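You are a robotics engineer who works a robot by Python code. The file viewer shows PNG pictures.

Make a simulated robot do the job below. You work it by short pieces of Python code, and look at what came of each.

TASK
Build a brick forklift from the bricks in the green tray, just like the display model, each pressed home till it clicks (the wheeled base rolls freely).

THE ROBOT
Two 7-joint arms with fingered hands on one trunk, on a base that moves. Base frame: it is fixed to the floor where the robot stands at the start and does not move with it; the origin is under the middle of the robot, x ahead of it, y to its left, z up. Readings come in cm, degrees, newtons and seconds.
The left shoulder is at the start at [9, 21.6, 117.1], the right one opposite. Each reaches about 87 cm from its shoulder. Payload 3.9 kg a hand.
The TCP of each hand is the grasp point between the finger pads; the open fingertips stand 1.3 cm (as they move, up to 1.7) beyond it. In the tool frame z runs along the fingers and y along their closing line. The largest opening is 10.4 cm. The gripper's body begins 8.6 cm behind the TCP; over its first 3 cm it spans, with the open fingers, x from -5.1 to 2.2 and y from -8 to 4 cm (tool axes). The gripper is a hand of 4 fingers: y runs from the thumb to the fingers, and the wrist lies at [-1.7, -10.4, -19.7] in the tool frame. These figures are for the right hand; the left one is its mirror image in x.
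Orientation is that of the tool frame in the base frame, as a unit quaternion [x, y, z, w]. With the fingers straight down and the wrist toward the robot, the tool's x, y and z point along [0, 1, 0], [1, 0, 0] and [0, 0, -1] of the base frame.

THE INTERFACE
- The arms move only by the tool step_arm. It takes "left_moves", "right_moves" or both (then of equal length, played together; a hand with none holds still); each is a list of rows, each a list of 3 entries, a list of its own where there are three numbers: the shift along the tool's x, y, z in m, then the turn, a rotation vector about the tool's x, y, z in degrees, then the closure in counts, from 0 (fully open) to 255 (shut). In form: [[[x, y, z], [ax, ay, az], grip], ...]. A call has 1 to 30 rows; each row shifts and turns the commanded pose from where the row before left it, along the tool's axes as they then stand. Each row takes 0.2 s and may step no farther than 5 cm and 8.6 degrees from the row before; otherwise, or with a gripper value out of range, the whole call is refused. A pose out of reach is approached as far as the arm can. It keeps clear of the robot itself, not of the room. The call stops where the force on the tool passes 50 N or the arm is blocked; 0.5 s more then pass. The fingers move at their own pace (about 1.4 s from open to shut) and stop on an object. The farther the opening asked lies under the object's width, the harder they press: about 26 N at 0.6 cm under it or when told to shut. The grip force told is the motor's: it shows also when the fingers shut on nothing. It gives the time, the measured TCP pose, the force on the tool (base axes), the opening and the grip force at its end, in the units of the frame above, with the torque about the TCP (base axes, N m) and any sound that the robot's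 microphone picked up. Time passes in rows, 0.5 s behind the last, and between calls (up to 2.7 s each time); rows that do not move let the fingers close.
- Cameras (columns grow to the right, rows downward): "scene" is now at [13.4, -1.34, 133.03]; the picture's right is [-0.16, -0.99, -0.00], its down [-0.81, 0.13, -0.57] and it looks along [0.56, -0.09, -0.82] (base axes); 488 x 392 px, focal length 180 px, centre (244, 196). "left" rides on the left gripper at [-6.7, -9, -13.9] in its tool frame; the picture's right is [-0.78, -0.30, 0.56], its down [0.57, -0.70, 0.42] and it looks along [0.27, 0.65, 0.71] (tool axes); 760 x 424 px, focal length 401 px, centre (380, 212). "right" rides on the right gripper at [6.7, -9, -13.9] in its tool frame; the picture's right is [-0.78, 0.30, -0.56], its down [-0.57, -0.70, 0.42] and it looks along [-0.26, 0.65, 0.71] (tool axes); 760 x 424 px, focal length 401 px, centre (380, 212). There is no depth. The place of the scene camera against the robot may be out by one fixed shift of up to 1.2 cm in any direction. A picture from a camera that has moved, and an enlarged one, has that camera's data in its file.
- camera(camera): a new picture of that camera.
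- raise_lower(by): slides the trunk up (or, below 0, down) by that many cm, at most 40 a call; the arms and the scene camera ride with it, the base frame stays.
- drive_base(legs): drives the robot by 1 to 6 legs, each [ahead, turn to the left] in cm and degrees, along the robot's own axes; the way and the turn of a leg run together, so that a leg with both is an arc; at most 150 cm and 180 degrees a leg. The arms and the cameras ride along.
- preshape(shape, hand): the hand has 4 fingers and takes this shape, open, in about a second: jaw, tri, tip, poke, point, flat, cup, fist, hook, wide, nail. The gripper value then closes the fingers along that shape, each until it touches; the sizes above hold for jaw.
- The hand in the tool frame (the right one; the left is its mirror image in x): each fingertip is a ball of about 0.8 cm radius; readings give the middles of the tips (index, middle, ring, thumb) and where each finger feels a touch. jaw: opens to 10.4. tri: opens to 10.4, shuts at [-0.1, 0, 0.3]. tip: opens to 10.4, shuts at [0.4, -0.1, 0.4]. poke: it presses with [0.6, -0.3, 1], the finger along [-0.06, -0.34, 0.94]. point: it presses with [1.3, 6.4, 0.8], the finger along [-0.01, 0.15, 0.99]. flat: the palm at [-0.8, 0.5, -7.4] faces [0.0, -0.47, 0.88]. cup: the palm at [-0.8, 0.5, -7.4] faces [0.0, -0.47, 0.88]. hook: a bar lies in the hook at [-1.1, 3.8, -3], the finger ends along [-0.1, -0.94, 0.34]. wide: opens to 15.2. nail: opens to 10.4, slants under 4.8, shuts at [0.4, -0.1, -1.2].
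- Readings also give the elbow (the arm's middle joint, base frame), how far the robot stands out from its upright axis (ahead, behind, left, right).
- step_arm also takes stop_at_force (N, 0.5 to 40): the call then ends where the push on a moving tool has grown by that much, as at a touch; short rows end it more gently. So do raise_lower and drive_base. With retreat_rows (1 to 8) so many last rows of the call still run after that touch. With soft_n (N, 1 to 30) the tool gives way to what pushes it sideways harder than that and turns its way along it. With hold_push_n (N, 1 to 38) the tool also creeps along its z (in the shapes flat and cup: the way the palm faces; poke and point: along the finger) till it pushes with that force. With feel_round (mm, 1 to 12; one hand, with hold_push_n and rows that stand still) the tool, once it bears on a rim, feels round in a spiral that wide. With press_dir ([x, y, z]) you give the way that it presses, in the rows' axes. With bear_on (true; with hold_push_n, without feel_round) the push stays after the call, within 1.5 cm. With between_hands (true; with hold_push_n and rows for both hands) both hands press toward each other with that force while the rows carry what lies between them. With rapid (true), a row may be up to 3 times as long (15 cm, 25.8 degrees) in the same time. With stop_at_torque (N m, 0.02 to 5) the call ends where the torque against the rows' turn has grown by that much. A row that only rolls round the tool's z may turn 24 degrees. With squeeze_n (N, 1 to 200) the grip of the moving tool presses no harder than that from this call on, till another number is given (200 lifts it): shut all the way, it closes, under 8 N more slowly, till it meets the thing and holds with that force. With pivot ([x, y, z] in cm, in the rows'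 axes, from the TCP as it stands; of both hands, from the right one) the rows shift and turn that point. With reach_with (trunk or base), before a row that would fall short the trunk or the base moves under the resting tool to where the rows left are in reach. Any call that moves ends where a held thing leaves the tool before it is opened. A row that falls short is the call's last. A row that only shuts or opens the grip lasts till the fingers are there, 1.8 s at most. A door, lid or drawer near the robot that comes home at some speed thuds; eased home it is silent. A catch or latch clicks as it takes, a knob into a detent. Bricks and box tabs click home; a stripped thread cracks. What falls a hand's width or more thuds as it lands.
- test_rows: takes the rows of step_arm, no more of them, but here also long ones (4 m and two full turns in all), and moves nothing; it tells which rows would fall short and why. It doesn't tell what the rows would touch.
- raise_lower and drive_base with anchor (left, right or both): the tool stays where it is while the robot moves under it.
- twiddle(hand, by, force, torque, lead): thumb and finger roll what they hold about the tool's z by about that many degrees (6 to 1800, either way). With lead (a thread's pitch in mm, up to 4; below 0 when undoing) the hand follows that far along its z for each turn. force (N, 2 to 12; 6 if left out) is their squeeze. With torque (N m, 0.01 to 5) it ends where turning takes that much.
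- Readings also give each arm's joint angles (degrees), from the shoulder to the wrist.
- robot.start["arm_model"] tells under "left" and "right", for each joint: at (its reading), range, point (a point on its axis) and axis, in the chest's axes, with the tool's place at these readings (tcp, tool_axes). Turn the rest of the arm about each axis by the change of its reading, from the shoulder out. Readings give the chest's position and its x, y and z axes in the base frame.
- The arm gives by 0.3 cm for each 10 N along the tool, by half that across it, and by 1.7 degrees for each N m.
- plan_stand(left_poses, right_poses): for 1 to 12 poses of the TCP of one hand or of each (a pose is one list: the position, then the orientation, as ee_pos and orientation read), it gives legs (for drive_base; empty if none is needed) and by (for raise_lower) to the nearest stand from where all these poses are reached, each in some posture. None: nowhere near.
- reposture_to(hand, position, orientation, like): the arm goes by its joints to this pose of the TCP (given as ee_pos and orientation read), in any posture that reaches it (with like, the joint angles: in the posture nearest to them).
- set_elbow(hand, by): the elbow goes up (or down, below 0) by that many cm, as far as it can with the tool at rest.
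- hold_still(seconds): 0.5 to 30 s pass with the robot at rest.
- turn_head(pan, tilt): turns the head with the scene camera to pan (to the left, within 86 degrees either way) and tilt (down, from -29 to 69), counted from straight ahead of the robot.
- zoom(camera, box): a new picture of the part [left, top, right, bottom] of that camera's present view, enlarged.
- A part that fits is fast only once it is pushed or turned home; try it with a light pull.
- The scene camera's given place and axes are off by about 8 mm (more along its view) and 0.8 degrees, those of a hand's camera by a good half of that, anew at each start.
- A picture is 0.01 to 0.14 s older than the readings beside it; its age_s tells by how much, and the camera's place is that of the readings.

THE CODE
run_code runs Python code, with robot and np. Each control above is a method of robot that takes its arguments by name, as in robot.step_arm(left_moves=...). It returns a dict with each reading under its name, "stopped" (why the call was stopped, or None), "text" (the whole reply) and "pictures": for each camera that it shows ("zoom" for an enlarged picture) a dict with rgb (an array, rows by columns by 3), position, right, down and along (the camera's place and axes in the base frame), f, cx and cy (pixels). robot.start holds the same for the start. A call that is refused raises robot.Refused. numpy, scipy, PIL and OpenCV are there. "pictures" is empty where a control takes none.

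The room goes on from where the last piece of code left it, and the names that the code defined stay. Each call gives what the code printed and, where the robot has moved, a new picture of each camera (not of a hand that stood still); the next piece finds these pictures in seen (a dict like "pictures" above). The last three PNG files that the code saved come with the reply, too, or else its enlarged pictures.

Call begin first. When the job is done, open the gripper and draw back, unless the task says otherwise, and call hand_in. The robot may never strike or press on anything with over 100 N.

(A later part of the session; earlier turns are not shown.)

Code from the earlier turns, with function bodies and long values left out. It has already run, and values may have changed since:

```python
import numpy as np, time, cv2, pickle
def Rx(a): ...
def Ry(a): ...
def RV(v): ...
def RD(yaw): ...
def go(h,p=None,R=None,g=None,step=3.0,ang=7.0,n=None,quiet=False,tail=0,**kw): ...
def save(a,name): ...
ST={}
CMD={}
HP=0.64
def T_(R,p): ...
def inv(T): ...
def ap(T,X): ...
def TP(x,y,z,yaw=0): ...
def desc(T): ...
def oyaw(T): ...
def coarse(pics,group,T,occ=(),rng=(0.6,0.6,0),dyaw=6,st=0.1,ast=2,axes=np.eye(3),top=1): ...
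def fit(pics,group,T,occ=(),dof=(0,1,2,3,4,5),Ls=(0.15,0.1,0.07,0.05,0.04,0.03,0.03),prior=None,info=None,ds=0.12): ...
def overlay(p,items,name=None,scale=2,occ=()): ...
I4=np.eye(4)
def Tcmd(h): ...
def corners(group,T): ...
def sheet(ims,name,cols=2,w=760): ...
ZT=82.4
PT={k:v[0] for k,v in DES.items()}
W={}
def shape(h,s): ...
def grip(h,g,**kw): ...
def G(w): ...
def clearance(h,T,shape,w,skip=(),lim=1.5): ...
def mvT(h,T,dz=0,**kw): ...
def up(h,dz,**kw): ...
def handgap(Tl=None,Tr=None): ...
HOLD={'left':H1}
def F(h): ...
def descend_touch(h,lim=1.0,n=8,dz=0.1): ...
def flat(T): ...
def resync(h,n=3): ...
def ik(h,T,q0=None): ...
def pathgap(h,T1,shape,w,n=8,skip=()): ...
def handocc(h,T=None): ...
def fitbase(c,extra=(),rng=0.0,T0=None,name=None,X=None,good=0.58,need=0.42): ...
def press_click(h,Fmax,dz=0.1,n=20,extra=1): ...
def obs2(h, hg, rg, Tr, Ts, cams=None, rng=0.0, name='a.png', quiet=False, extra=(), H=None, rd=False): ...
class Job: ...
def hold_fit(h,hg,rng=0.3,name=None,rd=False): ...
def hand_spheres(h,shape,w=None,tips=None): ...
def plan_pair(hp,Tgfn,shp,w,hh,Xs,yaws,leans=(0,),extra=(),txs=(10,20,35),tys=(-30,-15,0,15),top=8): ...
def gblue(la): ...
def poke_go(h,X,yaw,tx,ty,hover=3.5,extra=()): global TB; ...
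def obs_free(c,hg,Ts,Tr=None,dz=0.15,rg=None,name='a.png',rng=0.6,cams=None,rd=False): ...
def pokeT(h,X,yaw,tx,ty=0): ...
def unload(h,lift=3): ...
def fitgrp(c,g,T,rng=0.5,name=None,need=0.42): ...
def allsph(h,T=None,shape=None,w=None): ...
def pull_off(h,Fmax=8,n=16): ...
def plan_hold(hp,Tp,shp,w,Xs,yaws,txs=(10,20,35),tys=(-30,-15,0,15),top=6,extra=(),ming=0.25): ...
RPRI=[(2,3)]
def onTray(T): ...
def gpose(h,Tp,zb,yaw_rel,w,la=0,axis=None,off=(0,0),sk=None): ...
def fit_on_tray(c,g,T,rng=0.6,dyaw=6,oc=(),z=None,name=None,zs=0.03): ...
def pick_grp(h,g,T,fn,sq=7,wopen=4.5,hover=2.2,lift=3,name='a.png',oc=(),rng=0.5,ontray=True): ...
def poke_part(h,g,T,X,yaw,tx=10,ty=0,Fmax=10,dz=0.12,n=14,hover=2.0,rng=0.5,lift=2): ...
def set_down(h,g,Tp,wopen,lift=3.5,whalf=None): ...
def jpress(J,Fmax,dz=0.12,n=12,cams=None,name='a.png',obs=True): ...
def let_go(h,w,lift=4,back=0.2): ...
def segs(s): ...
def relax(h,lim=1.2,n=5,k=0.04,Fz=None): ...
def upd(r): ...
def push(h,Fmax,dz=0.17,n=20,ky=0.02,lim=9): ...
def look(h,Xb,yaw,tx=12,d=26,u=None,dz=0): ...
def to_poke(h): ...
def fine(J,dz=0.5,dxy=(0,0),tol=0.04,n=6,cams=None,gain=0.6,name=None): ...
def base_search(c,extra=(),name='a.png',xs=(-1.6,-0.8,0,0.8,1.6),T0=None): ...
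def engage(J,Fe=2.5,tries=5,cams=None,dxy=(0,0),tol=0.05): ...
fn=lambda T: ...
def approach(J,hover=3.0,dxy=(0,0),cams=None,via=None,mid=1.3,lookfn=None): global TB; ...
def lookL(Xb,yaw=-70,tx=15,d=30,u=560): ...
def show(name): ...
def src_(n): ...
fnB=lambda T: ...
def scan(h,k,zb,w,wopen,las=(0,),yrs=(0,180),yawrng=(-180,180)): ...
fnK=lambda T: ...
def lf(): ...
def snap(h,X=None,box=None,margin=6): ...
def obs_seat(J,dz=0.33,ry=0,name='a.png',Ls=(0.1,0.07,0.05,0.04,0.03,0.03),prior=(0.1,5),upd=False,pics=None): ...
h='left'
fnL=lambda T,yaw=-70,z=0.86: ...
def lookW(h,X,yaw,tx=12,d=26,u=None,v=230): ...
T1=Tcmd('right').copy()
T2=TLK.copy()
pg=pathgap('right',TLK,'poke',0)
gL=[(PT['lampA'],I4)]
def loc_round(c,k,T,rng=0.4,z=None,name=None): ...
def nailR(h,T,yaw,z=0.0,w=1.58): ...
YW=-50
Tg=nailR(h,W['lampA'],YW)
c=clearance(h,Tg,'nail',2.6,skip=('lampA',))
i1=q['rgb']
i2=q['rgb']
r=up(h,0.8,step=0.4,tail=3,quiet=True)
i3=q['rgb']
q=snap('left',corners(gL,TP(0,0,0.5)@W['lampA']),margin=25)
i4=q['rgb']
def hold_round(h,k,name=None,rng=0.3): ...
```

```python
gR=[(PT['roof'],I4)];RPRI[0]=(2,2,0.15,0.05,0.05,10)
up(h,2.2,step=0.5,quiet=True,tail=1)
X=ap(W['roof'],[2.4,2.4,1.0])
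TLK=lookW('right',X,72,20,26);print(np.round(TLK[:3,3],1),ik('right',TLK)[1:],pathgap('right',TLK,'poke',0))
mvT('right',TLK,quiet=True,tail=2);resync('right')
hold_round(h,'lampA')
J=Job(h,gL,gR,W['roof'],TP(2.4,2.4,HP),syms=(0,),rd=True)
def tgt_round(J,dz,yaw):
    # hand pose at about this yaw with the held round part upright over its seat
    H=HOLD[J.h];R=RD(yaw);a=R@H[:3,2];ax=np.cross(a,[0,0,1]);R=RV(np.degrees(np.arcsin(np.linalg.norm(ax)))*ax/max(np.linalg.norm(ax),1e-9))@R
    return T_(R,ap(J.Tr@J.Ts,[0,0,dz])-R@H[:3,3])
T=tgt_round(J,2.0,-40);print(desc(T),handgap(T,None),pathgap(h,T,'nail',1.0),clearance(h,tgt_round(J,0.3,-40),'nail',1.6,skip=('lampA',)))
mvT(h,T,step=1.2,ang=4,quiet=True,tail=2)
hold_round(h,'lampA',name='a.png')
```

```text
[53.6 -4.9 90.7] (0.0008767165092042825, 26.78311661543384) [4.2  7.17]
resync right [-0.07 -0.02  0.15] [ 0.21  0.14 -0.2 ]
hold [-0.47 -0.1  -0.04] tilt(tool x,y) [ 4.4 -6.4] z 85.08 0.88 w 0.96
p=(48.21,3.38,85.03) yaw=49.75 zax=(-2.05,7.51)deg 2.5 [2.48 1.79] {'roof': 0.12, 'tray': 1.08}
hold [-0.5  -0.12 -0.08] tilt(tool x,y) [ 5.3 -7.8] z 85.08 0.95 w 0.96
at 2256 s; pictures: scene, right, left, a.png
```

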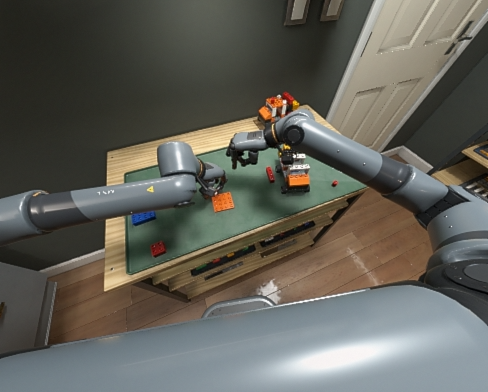

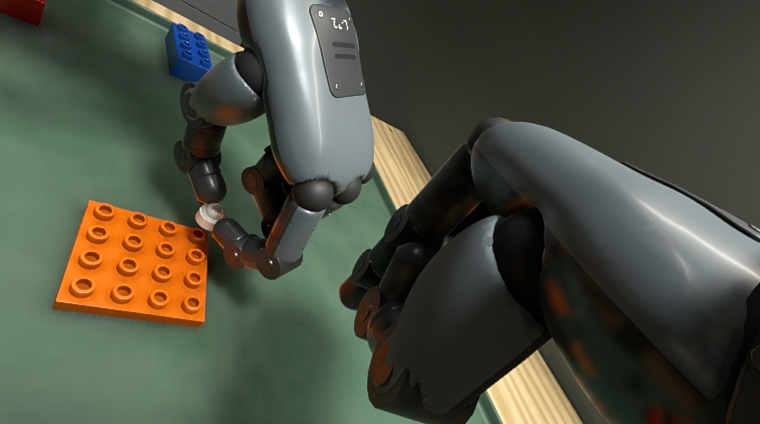

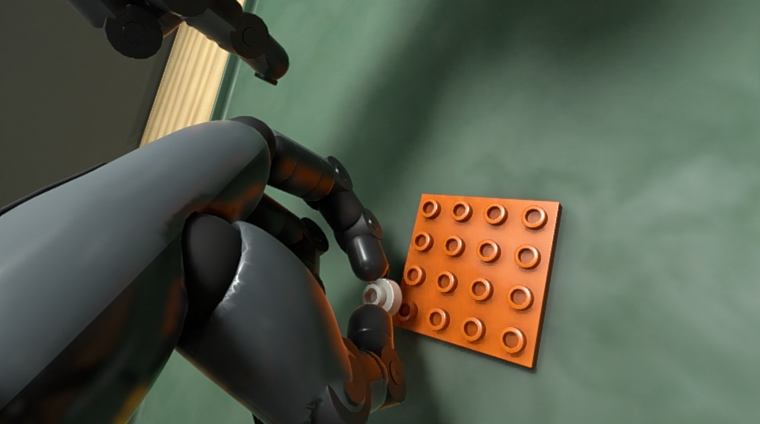

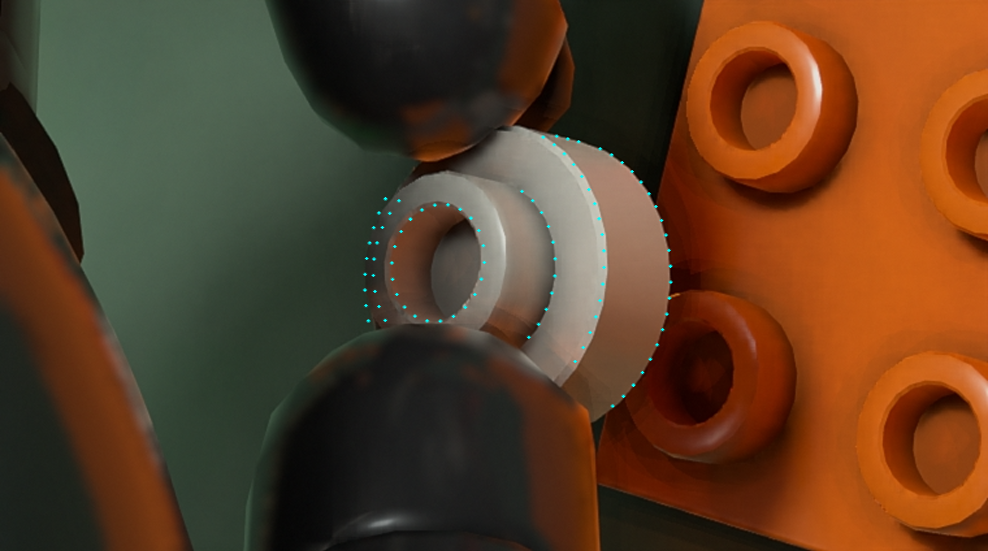

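```python
W['roof'],q=fit_on_tray(h,gR,W['roof'],rng=0.7,dyaw=4.5,zs=0.3);J.Tr=W['roof'].copy()
C2=['left','right']
J.obs(cams=C2)
J.to(1.0,rot=True);J.obs(cams=C2,name='a.png')
```

```text
tray fit p=(45.52,0.70,82.67) yaw=6.42 zax=(0.00,-0.00)deg 0.86 914
obs d=[0.004, -0.296, 1.971] rot=[-0.71, -1.53, -0.01] inl=0.85 sd=[0.019, 0.018, 0.017, 1.289, 1.251, 0.01] [left ref inl=0.88 n=728] [right ref inl=0.84 n=792] p=(45.52,0.70,82.67) yaw=6.43 zax=(0.00,-0.00)deg
obs d=[-0.033, 0.03, 1.024] rot=[0.29, -0.27, 0.0] inl=0.86 sd=[0.018, 0.019, 0.018, 1.369, 1.216, 0.01] [left ref inl=0.87 n=702] [right ref inl=0.84 n=762] p=(45.56,0.68,82.66) yaw=6.42 zax=(0.01,-0.01)deg
at 2257 s; pictures: scene, left, a.png
```

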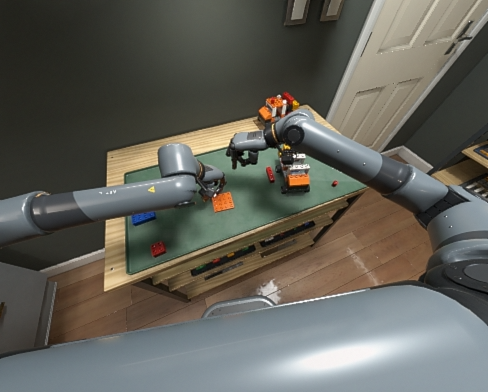

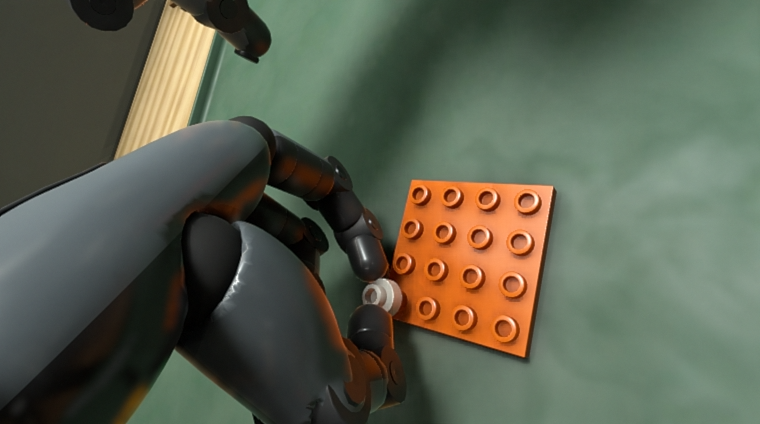

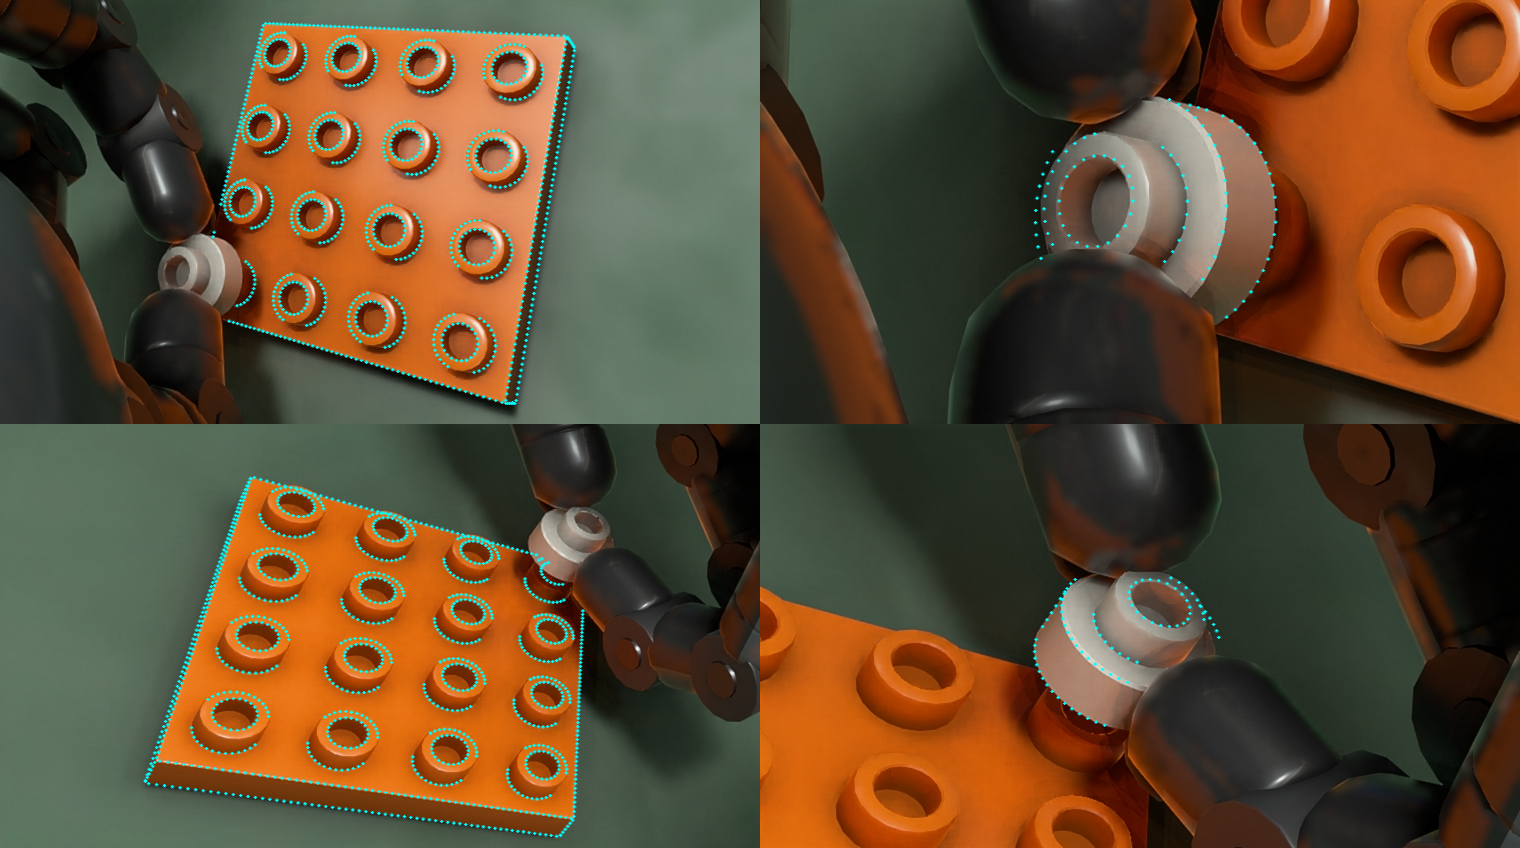

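```python
J.to(0.6,rot=False);J.obs(cams=C2)
print(engage(J,Fe=1.3,tries=1,cams=C2))
```

```text
obs d=[-0.119, 0.058, 0.681] rot=[0.29, -0.22, 0.0] inl=0.82 sd=[0.019, 0.019, 0.019, 1.377, 1.216, 0.01] [left ref inl=0.86 n=685] [right ref inl=0.85 n=747] p=(45.69,0.64,82.56) yaw=6.39 zax=(0.02,-0.02)deg
obs d=[-0.022, 0.019, 0.553] rot=[0.4, -0.22, 0.0] inl=0.86 sd=[0.018, 0.019, 0.019, 1.416, 1.212, 0.01] [left ref inl=0.85 n=684] [right ref inl=0.85 n=744] p=(45.65,0.64,82.57) yaw=6.39 zax=(0.02,-0.02)deg
Fz [0.8, 0.3, 2.2] last F [-0.34  0.08  2.19] M [0.0, 0.03, 0.01] []
obs d=[0.02, 0.035, 0.364] rot=[-4.69, -1.67, -0.06] inl=0.85 sd=[0.018, 0.028, 0.019, 1.785, 1.177, 0.01] [left ref inl=0.86 n=681] [right ref inl=0.84 n=739] p=(45.57,0.67,82.51) yaw=6.51 zax=(0.03,-0.03)deg
True
at 2261 s; pictures: scene, left, a.png
```

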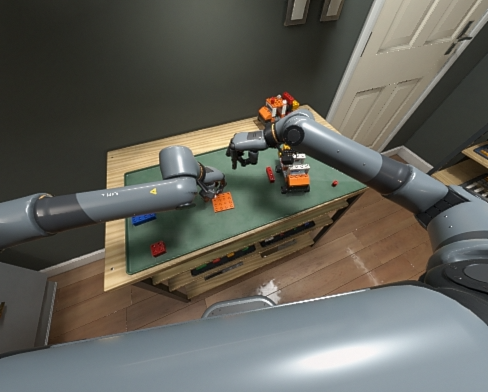

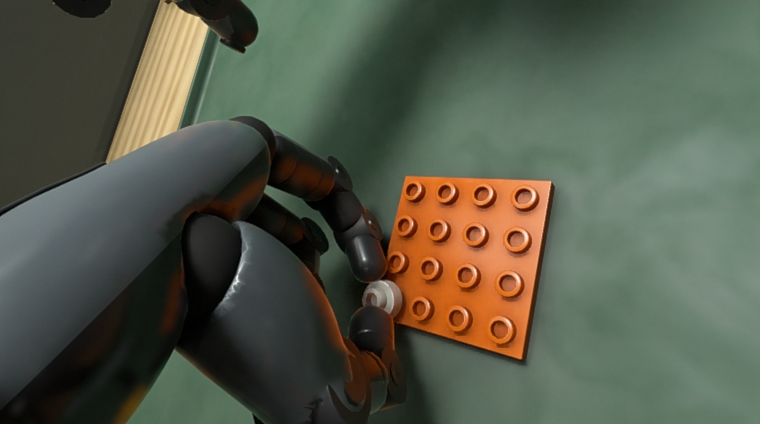

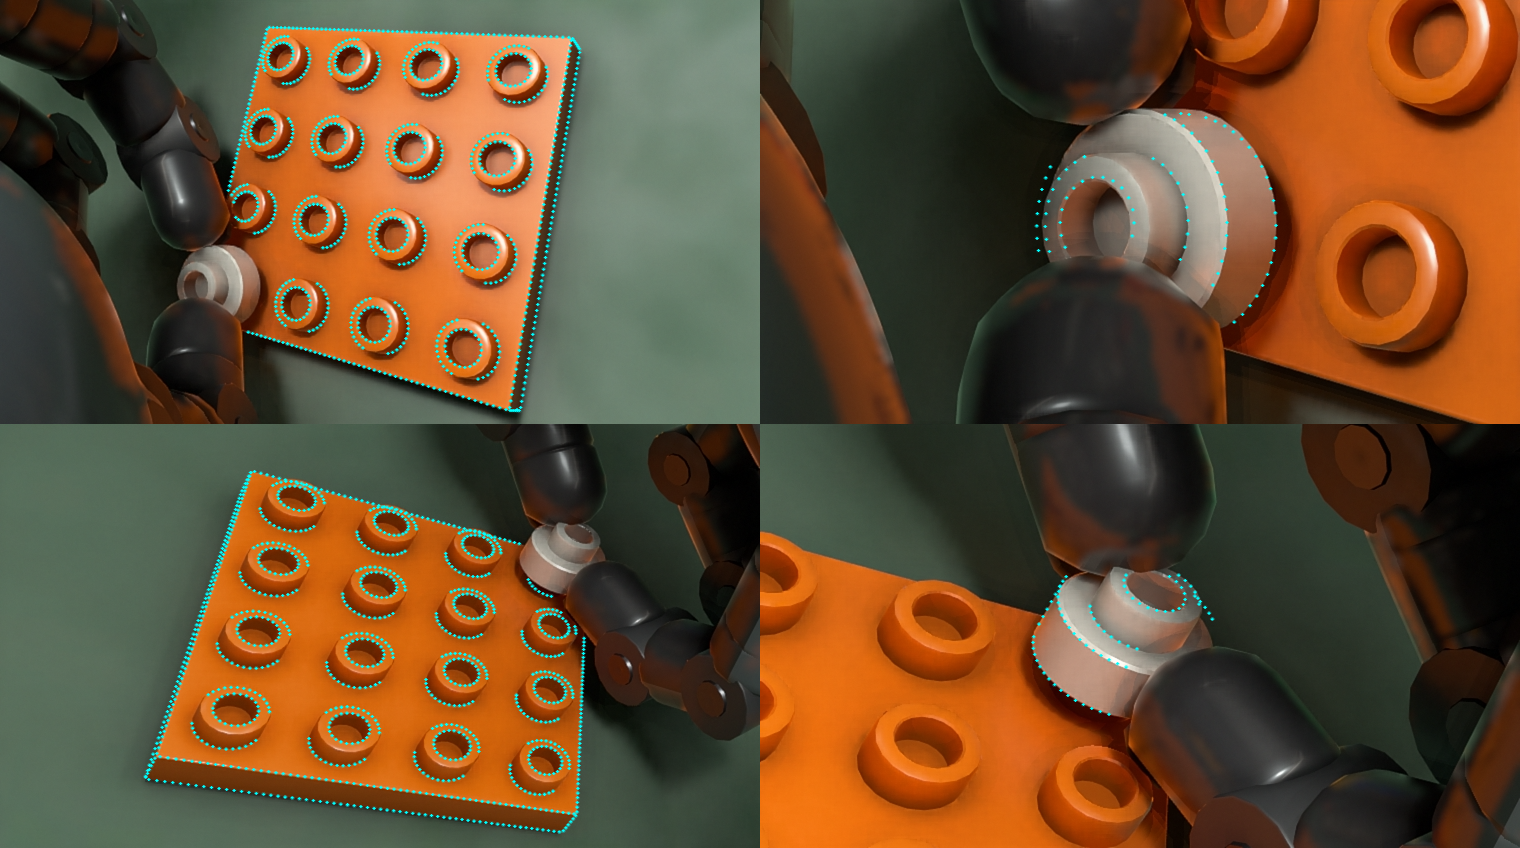

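```python
go(h,CMD[h][0]+[0,-0.06,0],tail=3,quiet=True);print(F(h));J.obs(cams=C2)
for i in range(4):
    r=jpress(J,7,dz=0.09,n=1,cams=C2);print(ST['left_gripper_width'],ST['left_touch'])
    if r or np.abs(J.a[:2]).max()>10 or F(h)[2]>7: break
```

```text
[0.16 0.19 1.11]
obs d=[0.019, 0.011, 0.361] rot=[-6.48, -1.58, -0.07] inl=0.85 sd=[0.018, 0.023, 0.021, 1.682, 1.232, 0.01] [left ref inl=0.86 n=681] [right ref inl=0.85 n=738] p=(45.57,0.61,82.51) yaw=6.52 zax=(0.04,-0.04)deg
Fz [3.1] last F [-0.07  0.87  3.08] M [0.01, 0.01, 0.0] []
obs d=[0.022, 0.004, 0.353] rot=[-6.29, -0.6, -0.01] inl=0.87 sd=[0.019, 0.02, 0.021, 1.557, 1.261, 0.01] [left ref inl=0.86 n=679] [right ref inl=0.85 n=727] p=(45.56,0.61,82.40) yaw=6.51 zax=(0.05,-0.05)deg
0.91 [[-0.83, 0.64, -0.59], None, None, [-0.29, -1.27, -0.52]]
Fz [4.5] last F [1.44 0.57 4.54] M [-0.08, 0.02, 0.04] []
obs d=[0.021, 0.007, 0.349] rot=[-6.07, -0.39, 0.0] inl=0.89 sd=[0.019, 0.021, 0.021, 1.603, 1.254, 0.01] [left ref inl=0.85 n=679] [right ref inl=0.85 n=723] p=(45.57,0.61,82.32) yaw=6.48 zax=(0.06,-0.06)deg
0.91 [[-0.85, 0.59, -0.64], None, None, [-0.38, -1.23, -0.46]]
Fz [5.5] last F [1.58 0.72 5.54] M [-0.09, 0.03, 0.04] []
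obs d=[0.021, 0.006, 0.341] rot=[-6.07, -0.25, 0.01] inl=0.87 sd=[0.017, 0.018, 0.018, 1.402, 1.22, 0.01] [left ref inl=0.85 n=681] [right ref inl=0.85 n=720] p=(45.56,0.60,82.25) yaw=6.47 zax=(0.07,-0.06)deg
0.93 [[-0.87, 0.59, -0.6], None, None, [-0.33, -1.21, -0.54]]
Fz [7.3] last F [2.71 2.19 7.27] M [-0.09, 0.03, 0.04] []
obs d=[0.015, 0.003, 0.347] rot=[-5.43, 0.1, 0.02] inl=0.87 sd=[0.018, 0.018, 0.018, 1.411, 1.224, 0.01] [left ref inl=0.85 n=680] [right ref inl=0.85 n=718] p=(45.54,0.60,82.20) yaw=6.38 zax=(0.08,-0.07)deg
1.03 [[-0.94, 0.61, -0.57], None, None, [-0.37, -1.17, -0.49]]
at 2266 s; pictures: scene, a.png
```

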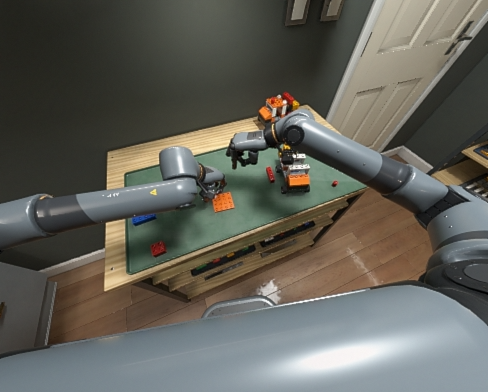

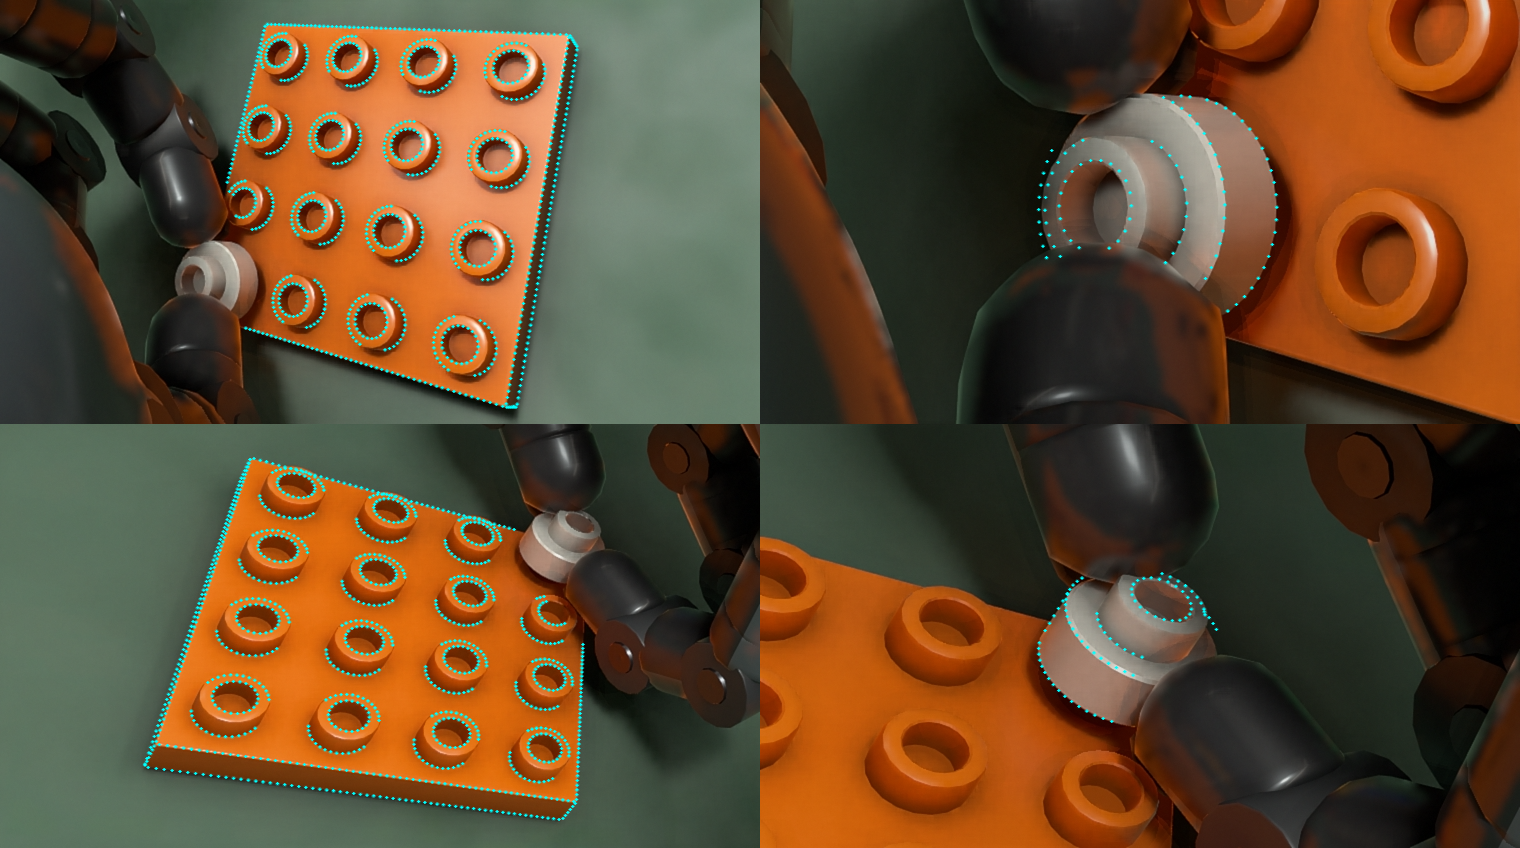

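```python
up(h,0.27,step=0.09,tail=3,quiet=True);print(F(h))
relax(h,lim=0.5,n=2)
grip(h,G(1.5),tail=2,quiet=True);print(ST['left_gripper_width'],F(h));grip(h,G(2.6),tail=3,quiet=True);print(ST['left_gripper_width'],F(h))
up(h,0.9,step=0.3,tail=2,quiet=True)
Tr=J.Tr.copy();Tr[2,3]=82.55
d,a,Tr=obs_free(h,gL,J.Ts,Tr=Tr,dz=0.33,rg=gR,cams=C2,rd=True,rng=0.3)
```

```text
[1.   1.97 2.64]
relax left [0.23 0.7  2.98]
1.42 [0.47 0.7  1.84]
2.7 [0.17 0.24 0.15]
obs d=[0.021, 0.01, 0.293] rot=[-3.93, 3.47, 0.12] inl=0.81 sd=[0.014, 0.015, 0.014, 1.159, 1.008, 0.01] [left ref inl=0.88 n=698] [right ref inl=0.84 n=754] p=(45.52,0.61,82.71) yaw=6.59 zax=(0.28,-0.27)deg
at 2274 s; pictures: scene, left, a.png
```

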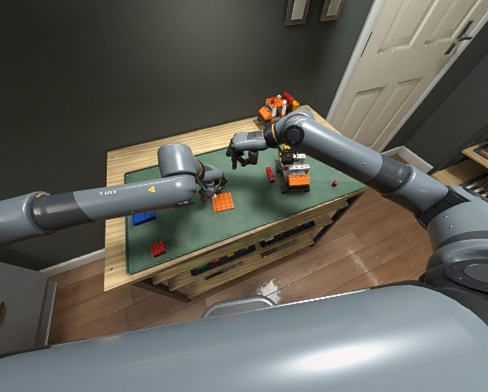

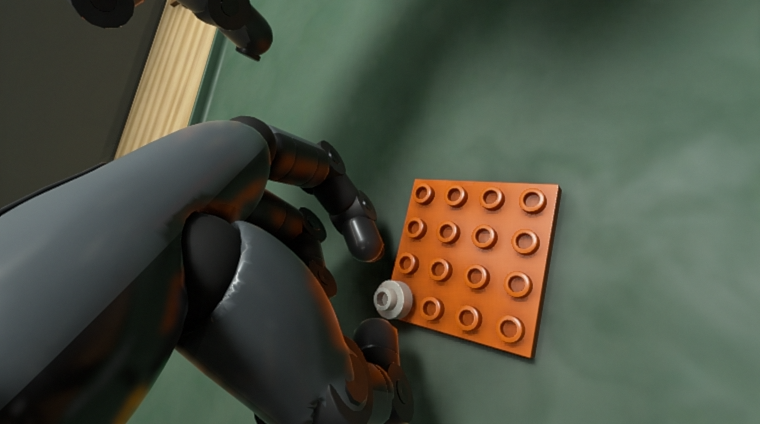

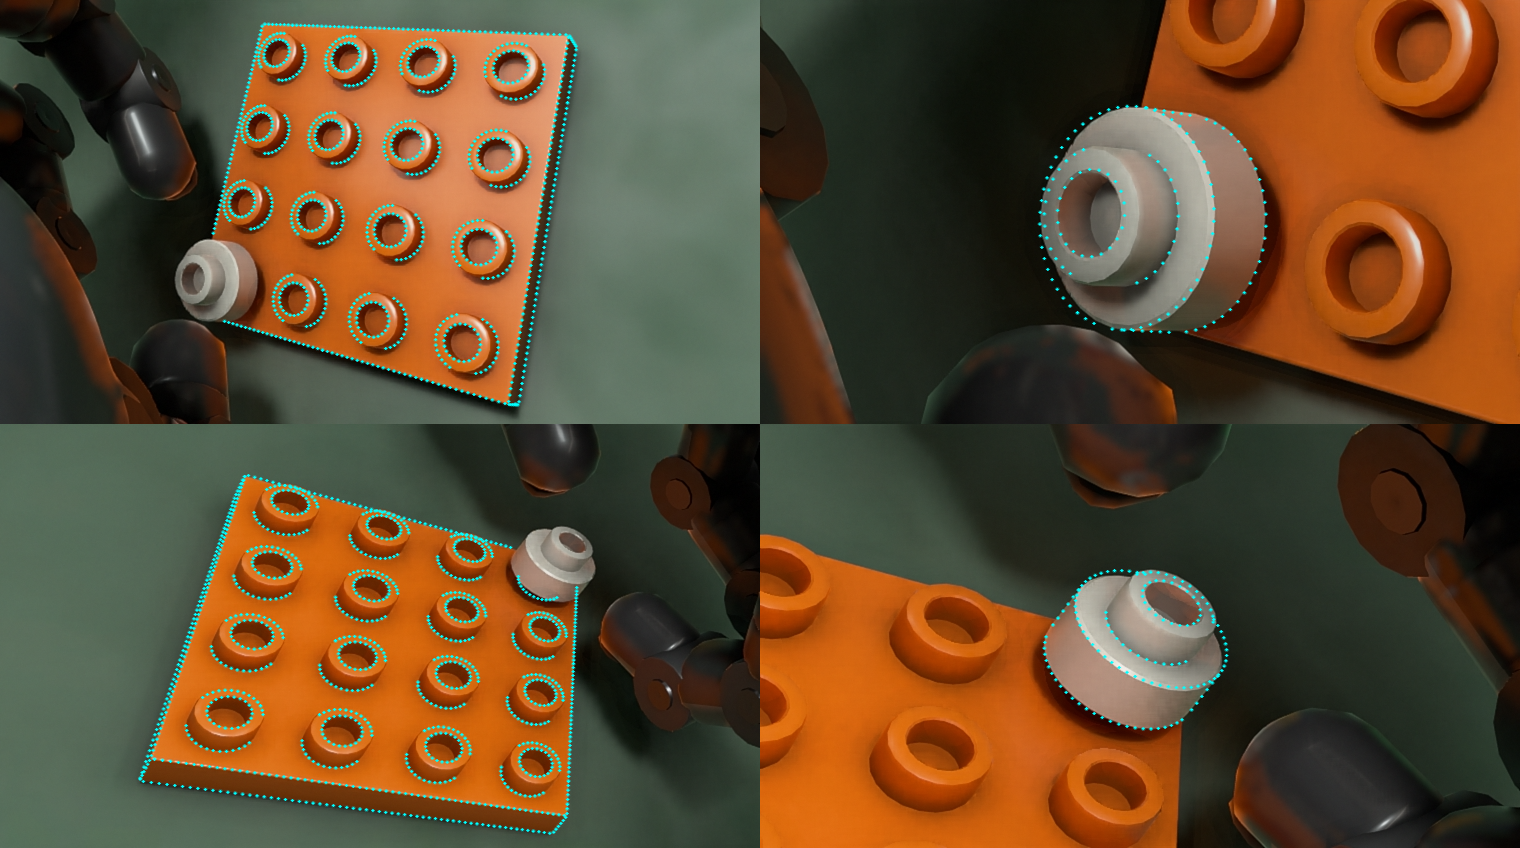

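```python
src_('pokeT');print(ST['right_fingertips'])
W['roof']=TP(Tr[0,3],Tr[1,3],ZT,oyaw(Tr));W.pop('lampA')
up(h,3,step=1,quiet=True)
XL=ap(W['roof'],[2.4,2.4,HP+0.3+HP+0.35])
TL=lookW('left',XL,-70,20,24);Tp=pokeT('right',XL,75,10,0)
print(np.round(TL[:3,3],1),ik('left',TL)[1:],pathgap('left',TL,'nail',2.6),handgap(TL,Tp),ik('right',Tp)[1:])
```

```text
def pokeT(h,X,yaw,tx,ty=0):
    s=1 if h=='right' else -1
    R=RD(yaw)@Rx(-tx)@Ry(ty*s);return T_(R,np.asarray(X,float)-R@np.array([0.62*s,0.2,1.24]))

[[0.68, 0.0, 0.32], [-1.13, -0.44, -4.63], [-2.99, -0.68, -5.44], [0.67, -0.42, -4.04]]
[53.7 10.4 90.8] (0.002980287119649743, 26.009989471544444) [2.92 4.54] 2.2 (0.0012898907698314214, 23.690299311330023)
at 2275 s; pictures: scene, left
```

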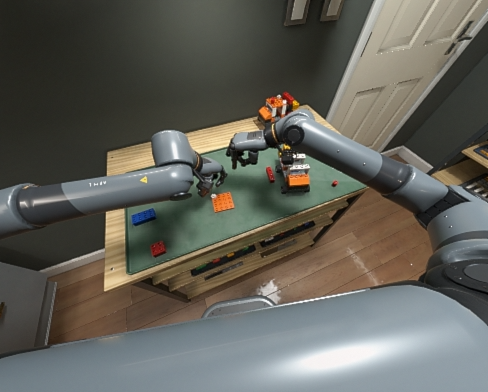

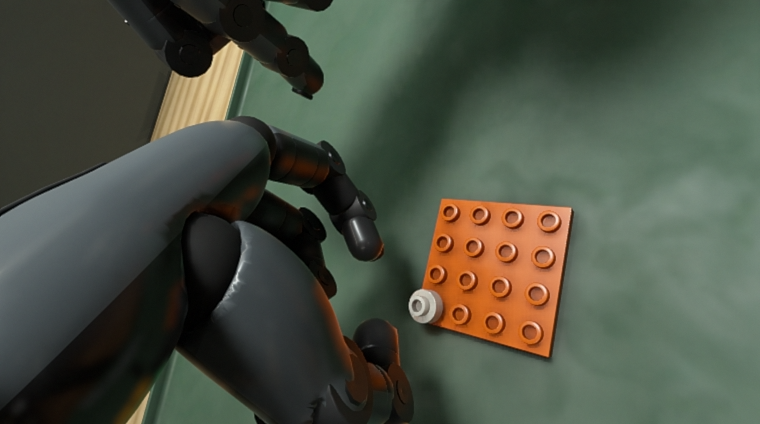

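```python
TL=lookW('left',XL,-70,20,27);mvT('left',TL,quiet=True,tail=2)
mvT('right',Tp,2.0,quiet=True,tail=2);resync('right')
gRL=gR+[(PT['lampA'],TP(2.4,2.4,HP+0.31))]
Tr_=fitgrp('right',gRL,W['roof'],rng=0.6)
Tp=pokeT('right',ap(Tr_,[2.4,2.4,HP+0.3+HP+0.37]),75,10,0)
mvT('right',Tp,0.6,quiet=True,tail=2,step=0.5)
Tr_=fitgrp('right',gRL,Tr_,rng=0.2)
Tp=pokeT('right',ap(Tr_,[2.4,2.4,HP+0.3+HP+0.37]),75,10,0)
mvT('right',Tp,0.2,quiet=True,tail=2,step=0.3,stop_at_force=2);print(F('right'))
def two(X,r=1.6,name='a.png',cams=('left','right')):
    P=np.array([[a,b,c] for a in(-r,r) for b in(-r,r) for c in(-r*0.6,r*0.6)])+X
    sheet([snap(c,P,margin=2)['rgb'] for c in cams],name)
two(XL)
```

```text
resync right [-0.19  0.07 -0.06] [-0.16  0.05  0.12]
fit right p=(45.59,0.57,82.36) yaw=6.83 zax=(-0.03,0.15)deg 0.84 618
fit right p=(45.40,0.60,82.60) yaw=6.67 zax=(-0.10,-0.04)deg 0.85 669
[-0.25 -0.19 -0.12]
at 2282 s; pictures: scene, right, left, a.png
```

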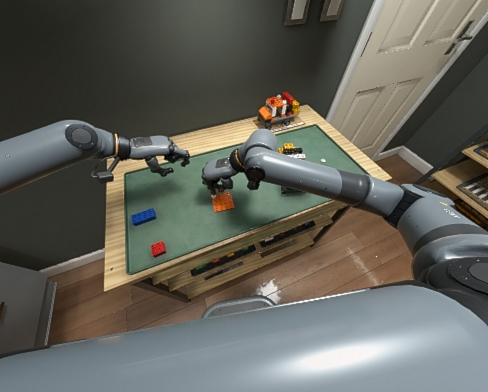

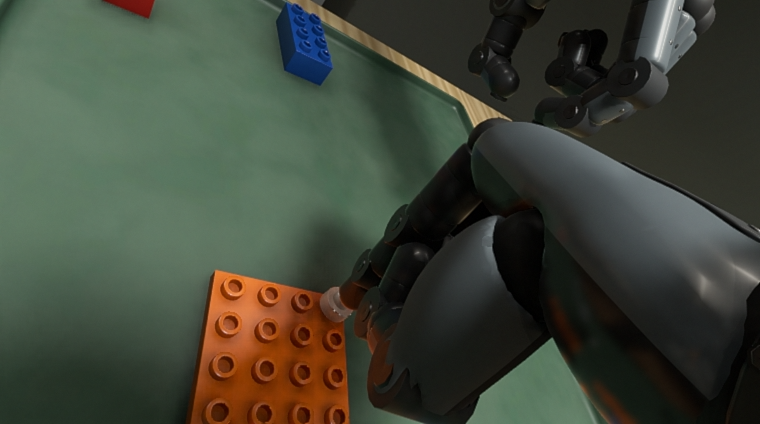

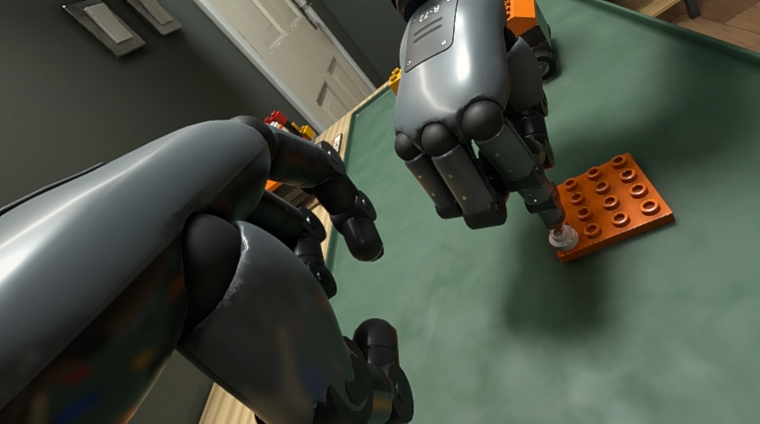

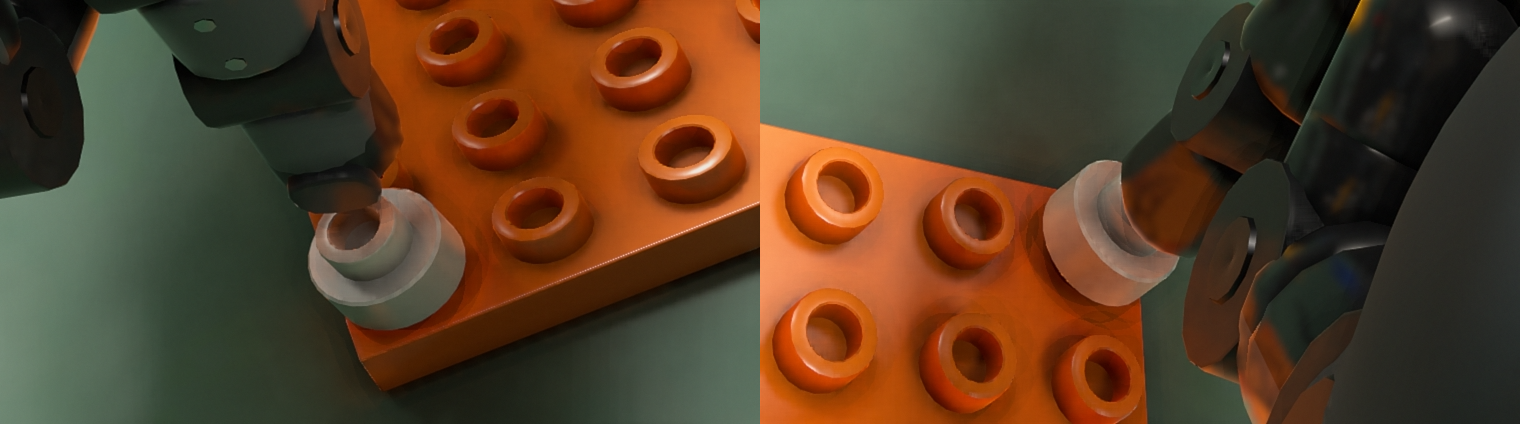

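```python
descend_touch('right',lim=0.7,n=8,dz=0.07);print(ST['right_touch'])
two(XL,r=1.3)
```

```text
touch after 7 F [0.   0.08 2.75] M [0.01, 0.01, 0.01] {}
[[0.86, 0.23, 1.21], None, None, None]
at 2289 s; pictures: scene, right, a.png
```

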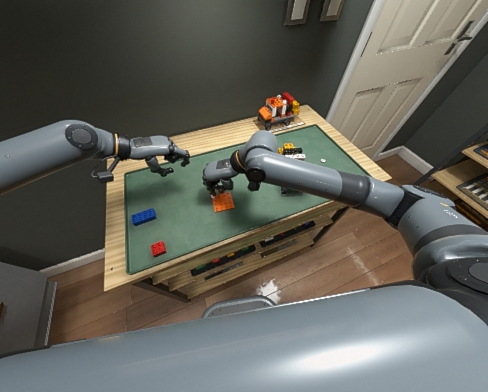

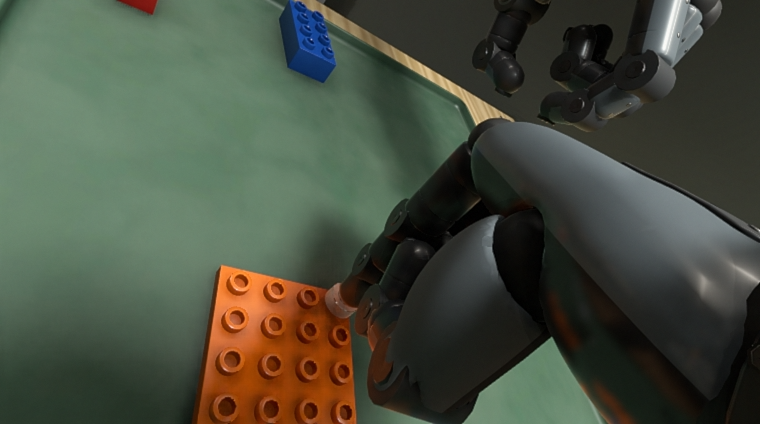

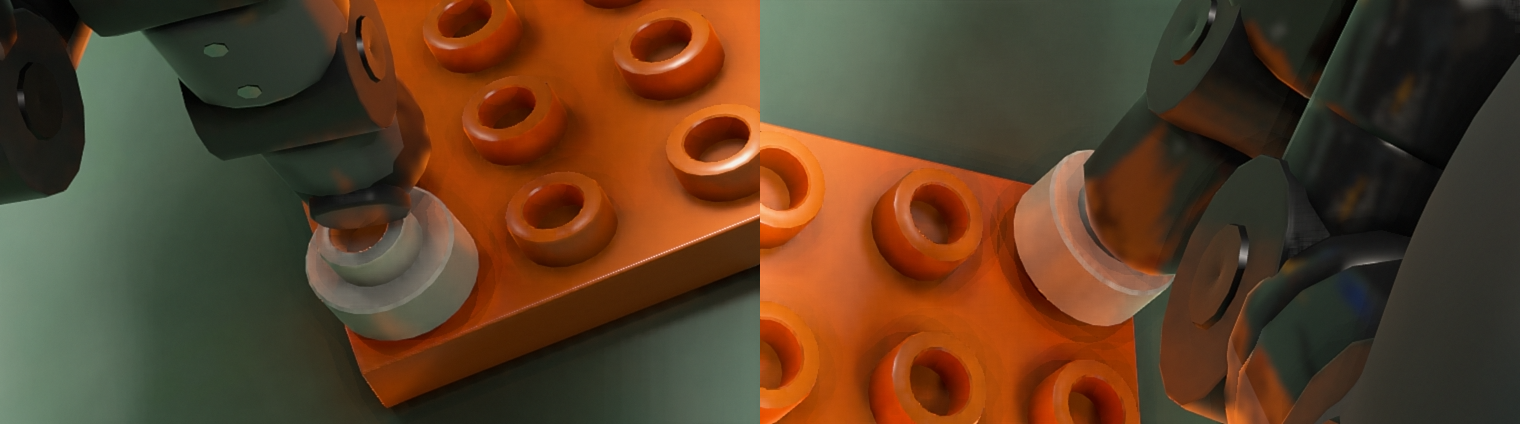

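```python
r=press_click('right',9,dz=0.09,n=8);print(r,ST['right_touch'])
two(XL,r=1.3)
```

```text
>>> heard click at 2294.7
Fz [2.2, 2.5, 3.1, 4.2, 5.4, 5.6] last F [0.01 0.89 5.62] M [0.06, 0.07, -0.03] [(4, {'heard': 'click'})]
True [[0.95, 0.04, 1.06], None, None, None]
at 2296 s; pictures: scene, a.png
```

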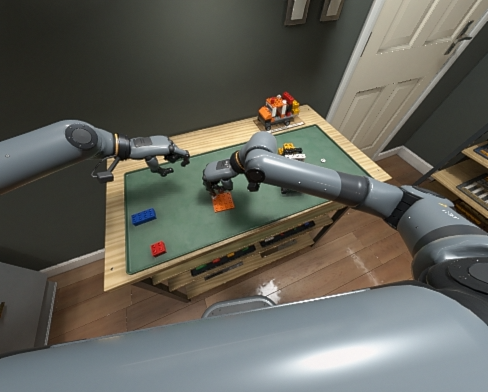

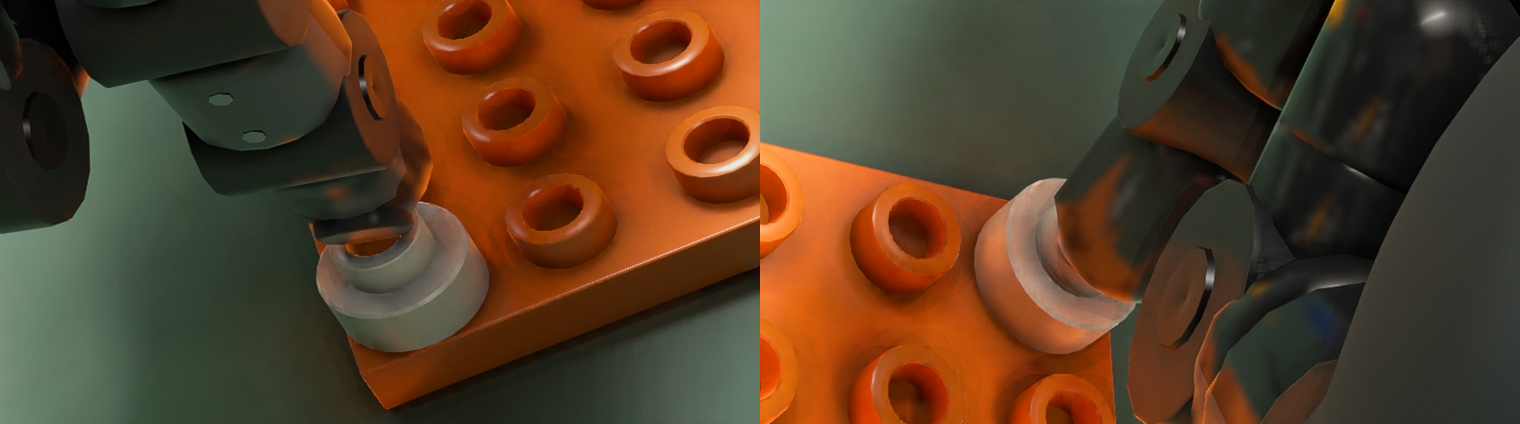

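```python
unload('right',lift=3)
gRL=gR+[(PT['lampA'],TP(2.4,2.4,HP))]
W['roof']=flat(fitgrp('right',gRL,W['roof'],rng=0.4,name='b.png'));W['roof'][2,3]=ZT
to_poke('left')
h='right'
T1=Tcmd(h).copy();T1[:3,3]=[52,-6,101];print(pathgap(h,T1,'poke',0));mvT(h,T1,quiet=True)
YW=50;Tg=nailR(h,W['lampB'],YW)
T2=Tg.copy();T2[2,3]=101;pg=pathgap(h,T2,'poke',0);print(pg);assert pg.min()>3;mvT(h,T2,quiet=True)
shape(h,'nail');grip(h,G(2.6),tail=2,quiet=True)
print(clearance(h,Tg,'nail',2.6,skip=('lampB',),lim=5),ik(h,Tg)[1:])
mvT(h,Tg,4.5,quiet=True,tail=2);resync(h)
W['lampB']=loc_round(h,'lampB',W['lampB'],rng=1.2,name='a.png');print(ST['right_fingertips'])
```

```text
fit right p=(45.74,1.20,82.63) yaw=10.36 zax=(-0.06,-0.06)deg 0.9 722
left poke tips [-0.66, -1.01, -0.06] [-1.84, -0.21, -3.48]
left poke tips [-0.59, -1.13, -0.1] [-1.66, -0.22, -3.45]
left poke tips [-0.7, -1.08, -0.19] [-1.78, 0.02, -3.52]
Traceback (most recent call last):
  File "code249", line 4, in <module>
    to_poke('left')
    ~~~~~~~^^^^^^^^
  File "code166", line 6, in to_poke
    raise RuntimeError('poke jammed')
RuntimeError: poke jammed
at 2311 s; pictures: scene, right, left, b.png
```

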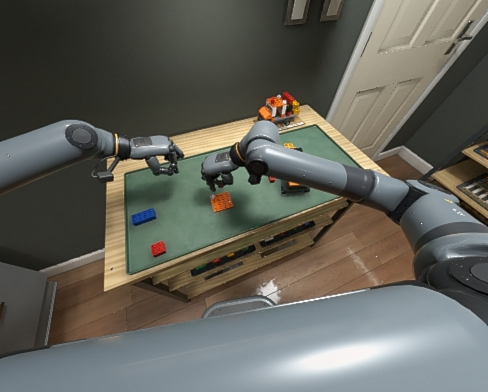

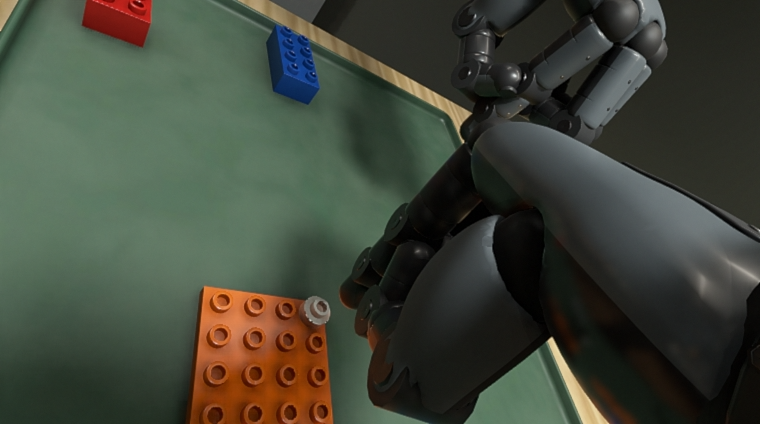

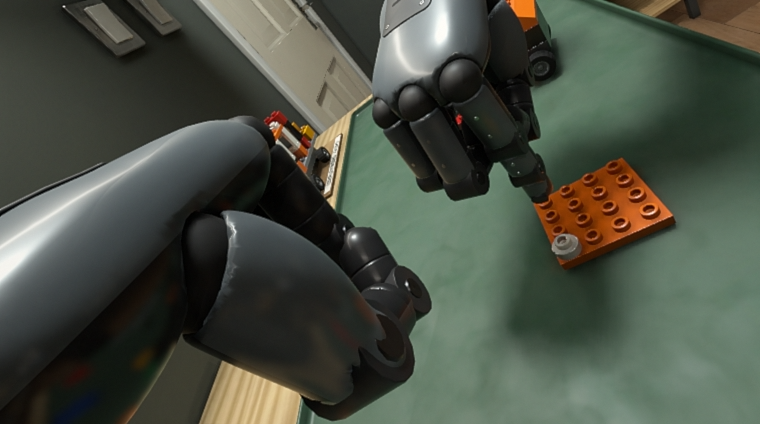

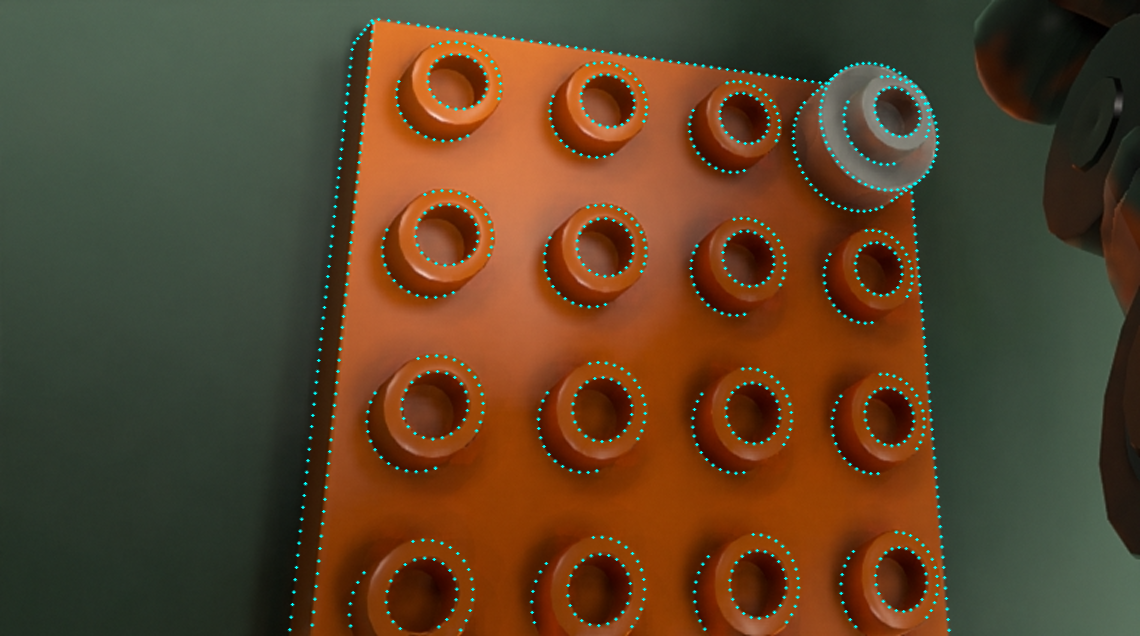

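```python
h='right'
T1=Tcmd(h).copy();T1[:3,3]=[52,-8,101];print(pathgap(h,T1,'poke',0));mvT(h,T1,quiet=True)
YW=50;Tg=nailR(h,W['lampB'],YW)
T2=Tg.copy();T2[2,3]=101;pg=pathgap(h,T2,'poke',0);print(pg);assert pg.min()>3;mvT(h,T2,quiet=True)
shape(h,'nail');grip(h,G(2.6),tail=2,quiet=True)
print(clearance(h,Tg,'nail',2.6,skip=('lampB',),lim=5),ik(h,Tg)[1:])
mvT(h,Tg,4.5,quiet=True,tail=2);resync(h)
W['lampB']=loc_round(h,'lampB',W['lampB'],rng=1.2,name='a.png');print(ST['right_fingertips'])
shape('left','tip');grip('left',0,squeeze_n=15,tail=2,quiet=True)
to_poke('left');print(ST['left_fingertips'])
```

```text
[6.94 5.35]
[20.7   7.56]
{'tray': 0.02} (0.0006566378941601432, 51.24263666172758)
resync right [ 0.11 -0.05 -0.18] [-0.01 -0.36  0.12]
round right p=(58.95,-39.98,82.37) yaw=0.00 zax=(0.00,0.00)deg 0.82 184
[[0.9, 1.9, -1.16], [-1.0, -0.28, -4.59], [-2.99, -0.68, -5.44], [0.09, -2.07, -1.27]]
[[-0.69, -0.02, 0.33], [1.14, -0.37, -4.63], [3.02, -0.68, -5.41], [-0.62, -0.25, -4.07]]
at 2330 s; pictures: scene, right, a.png
```

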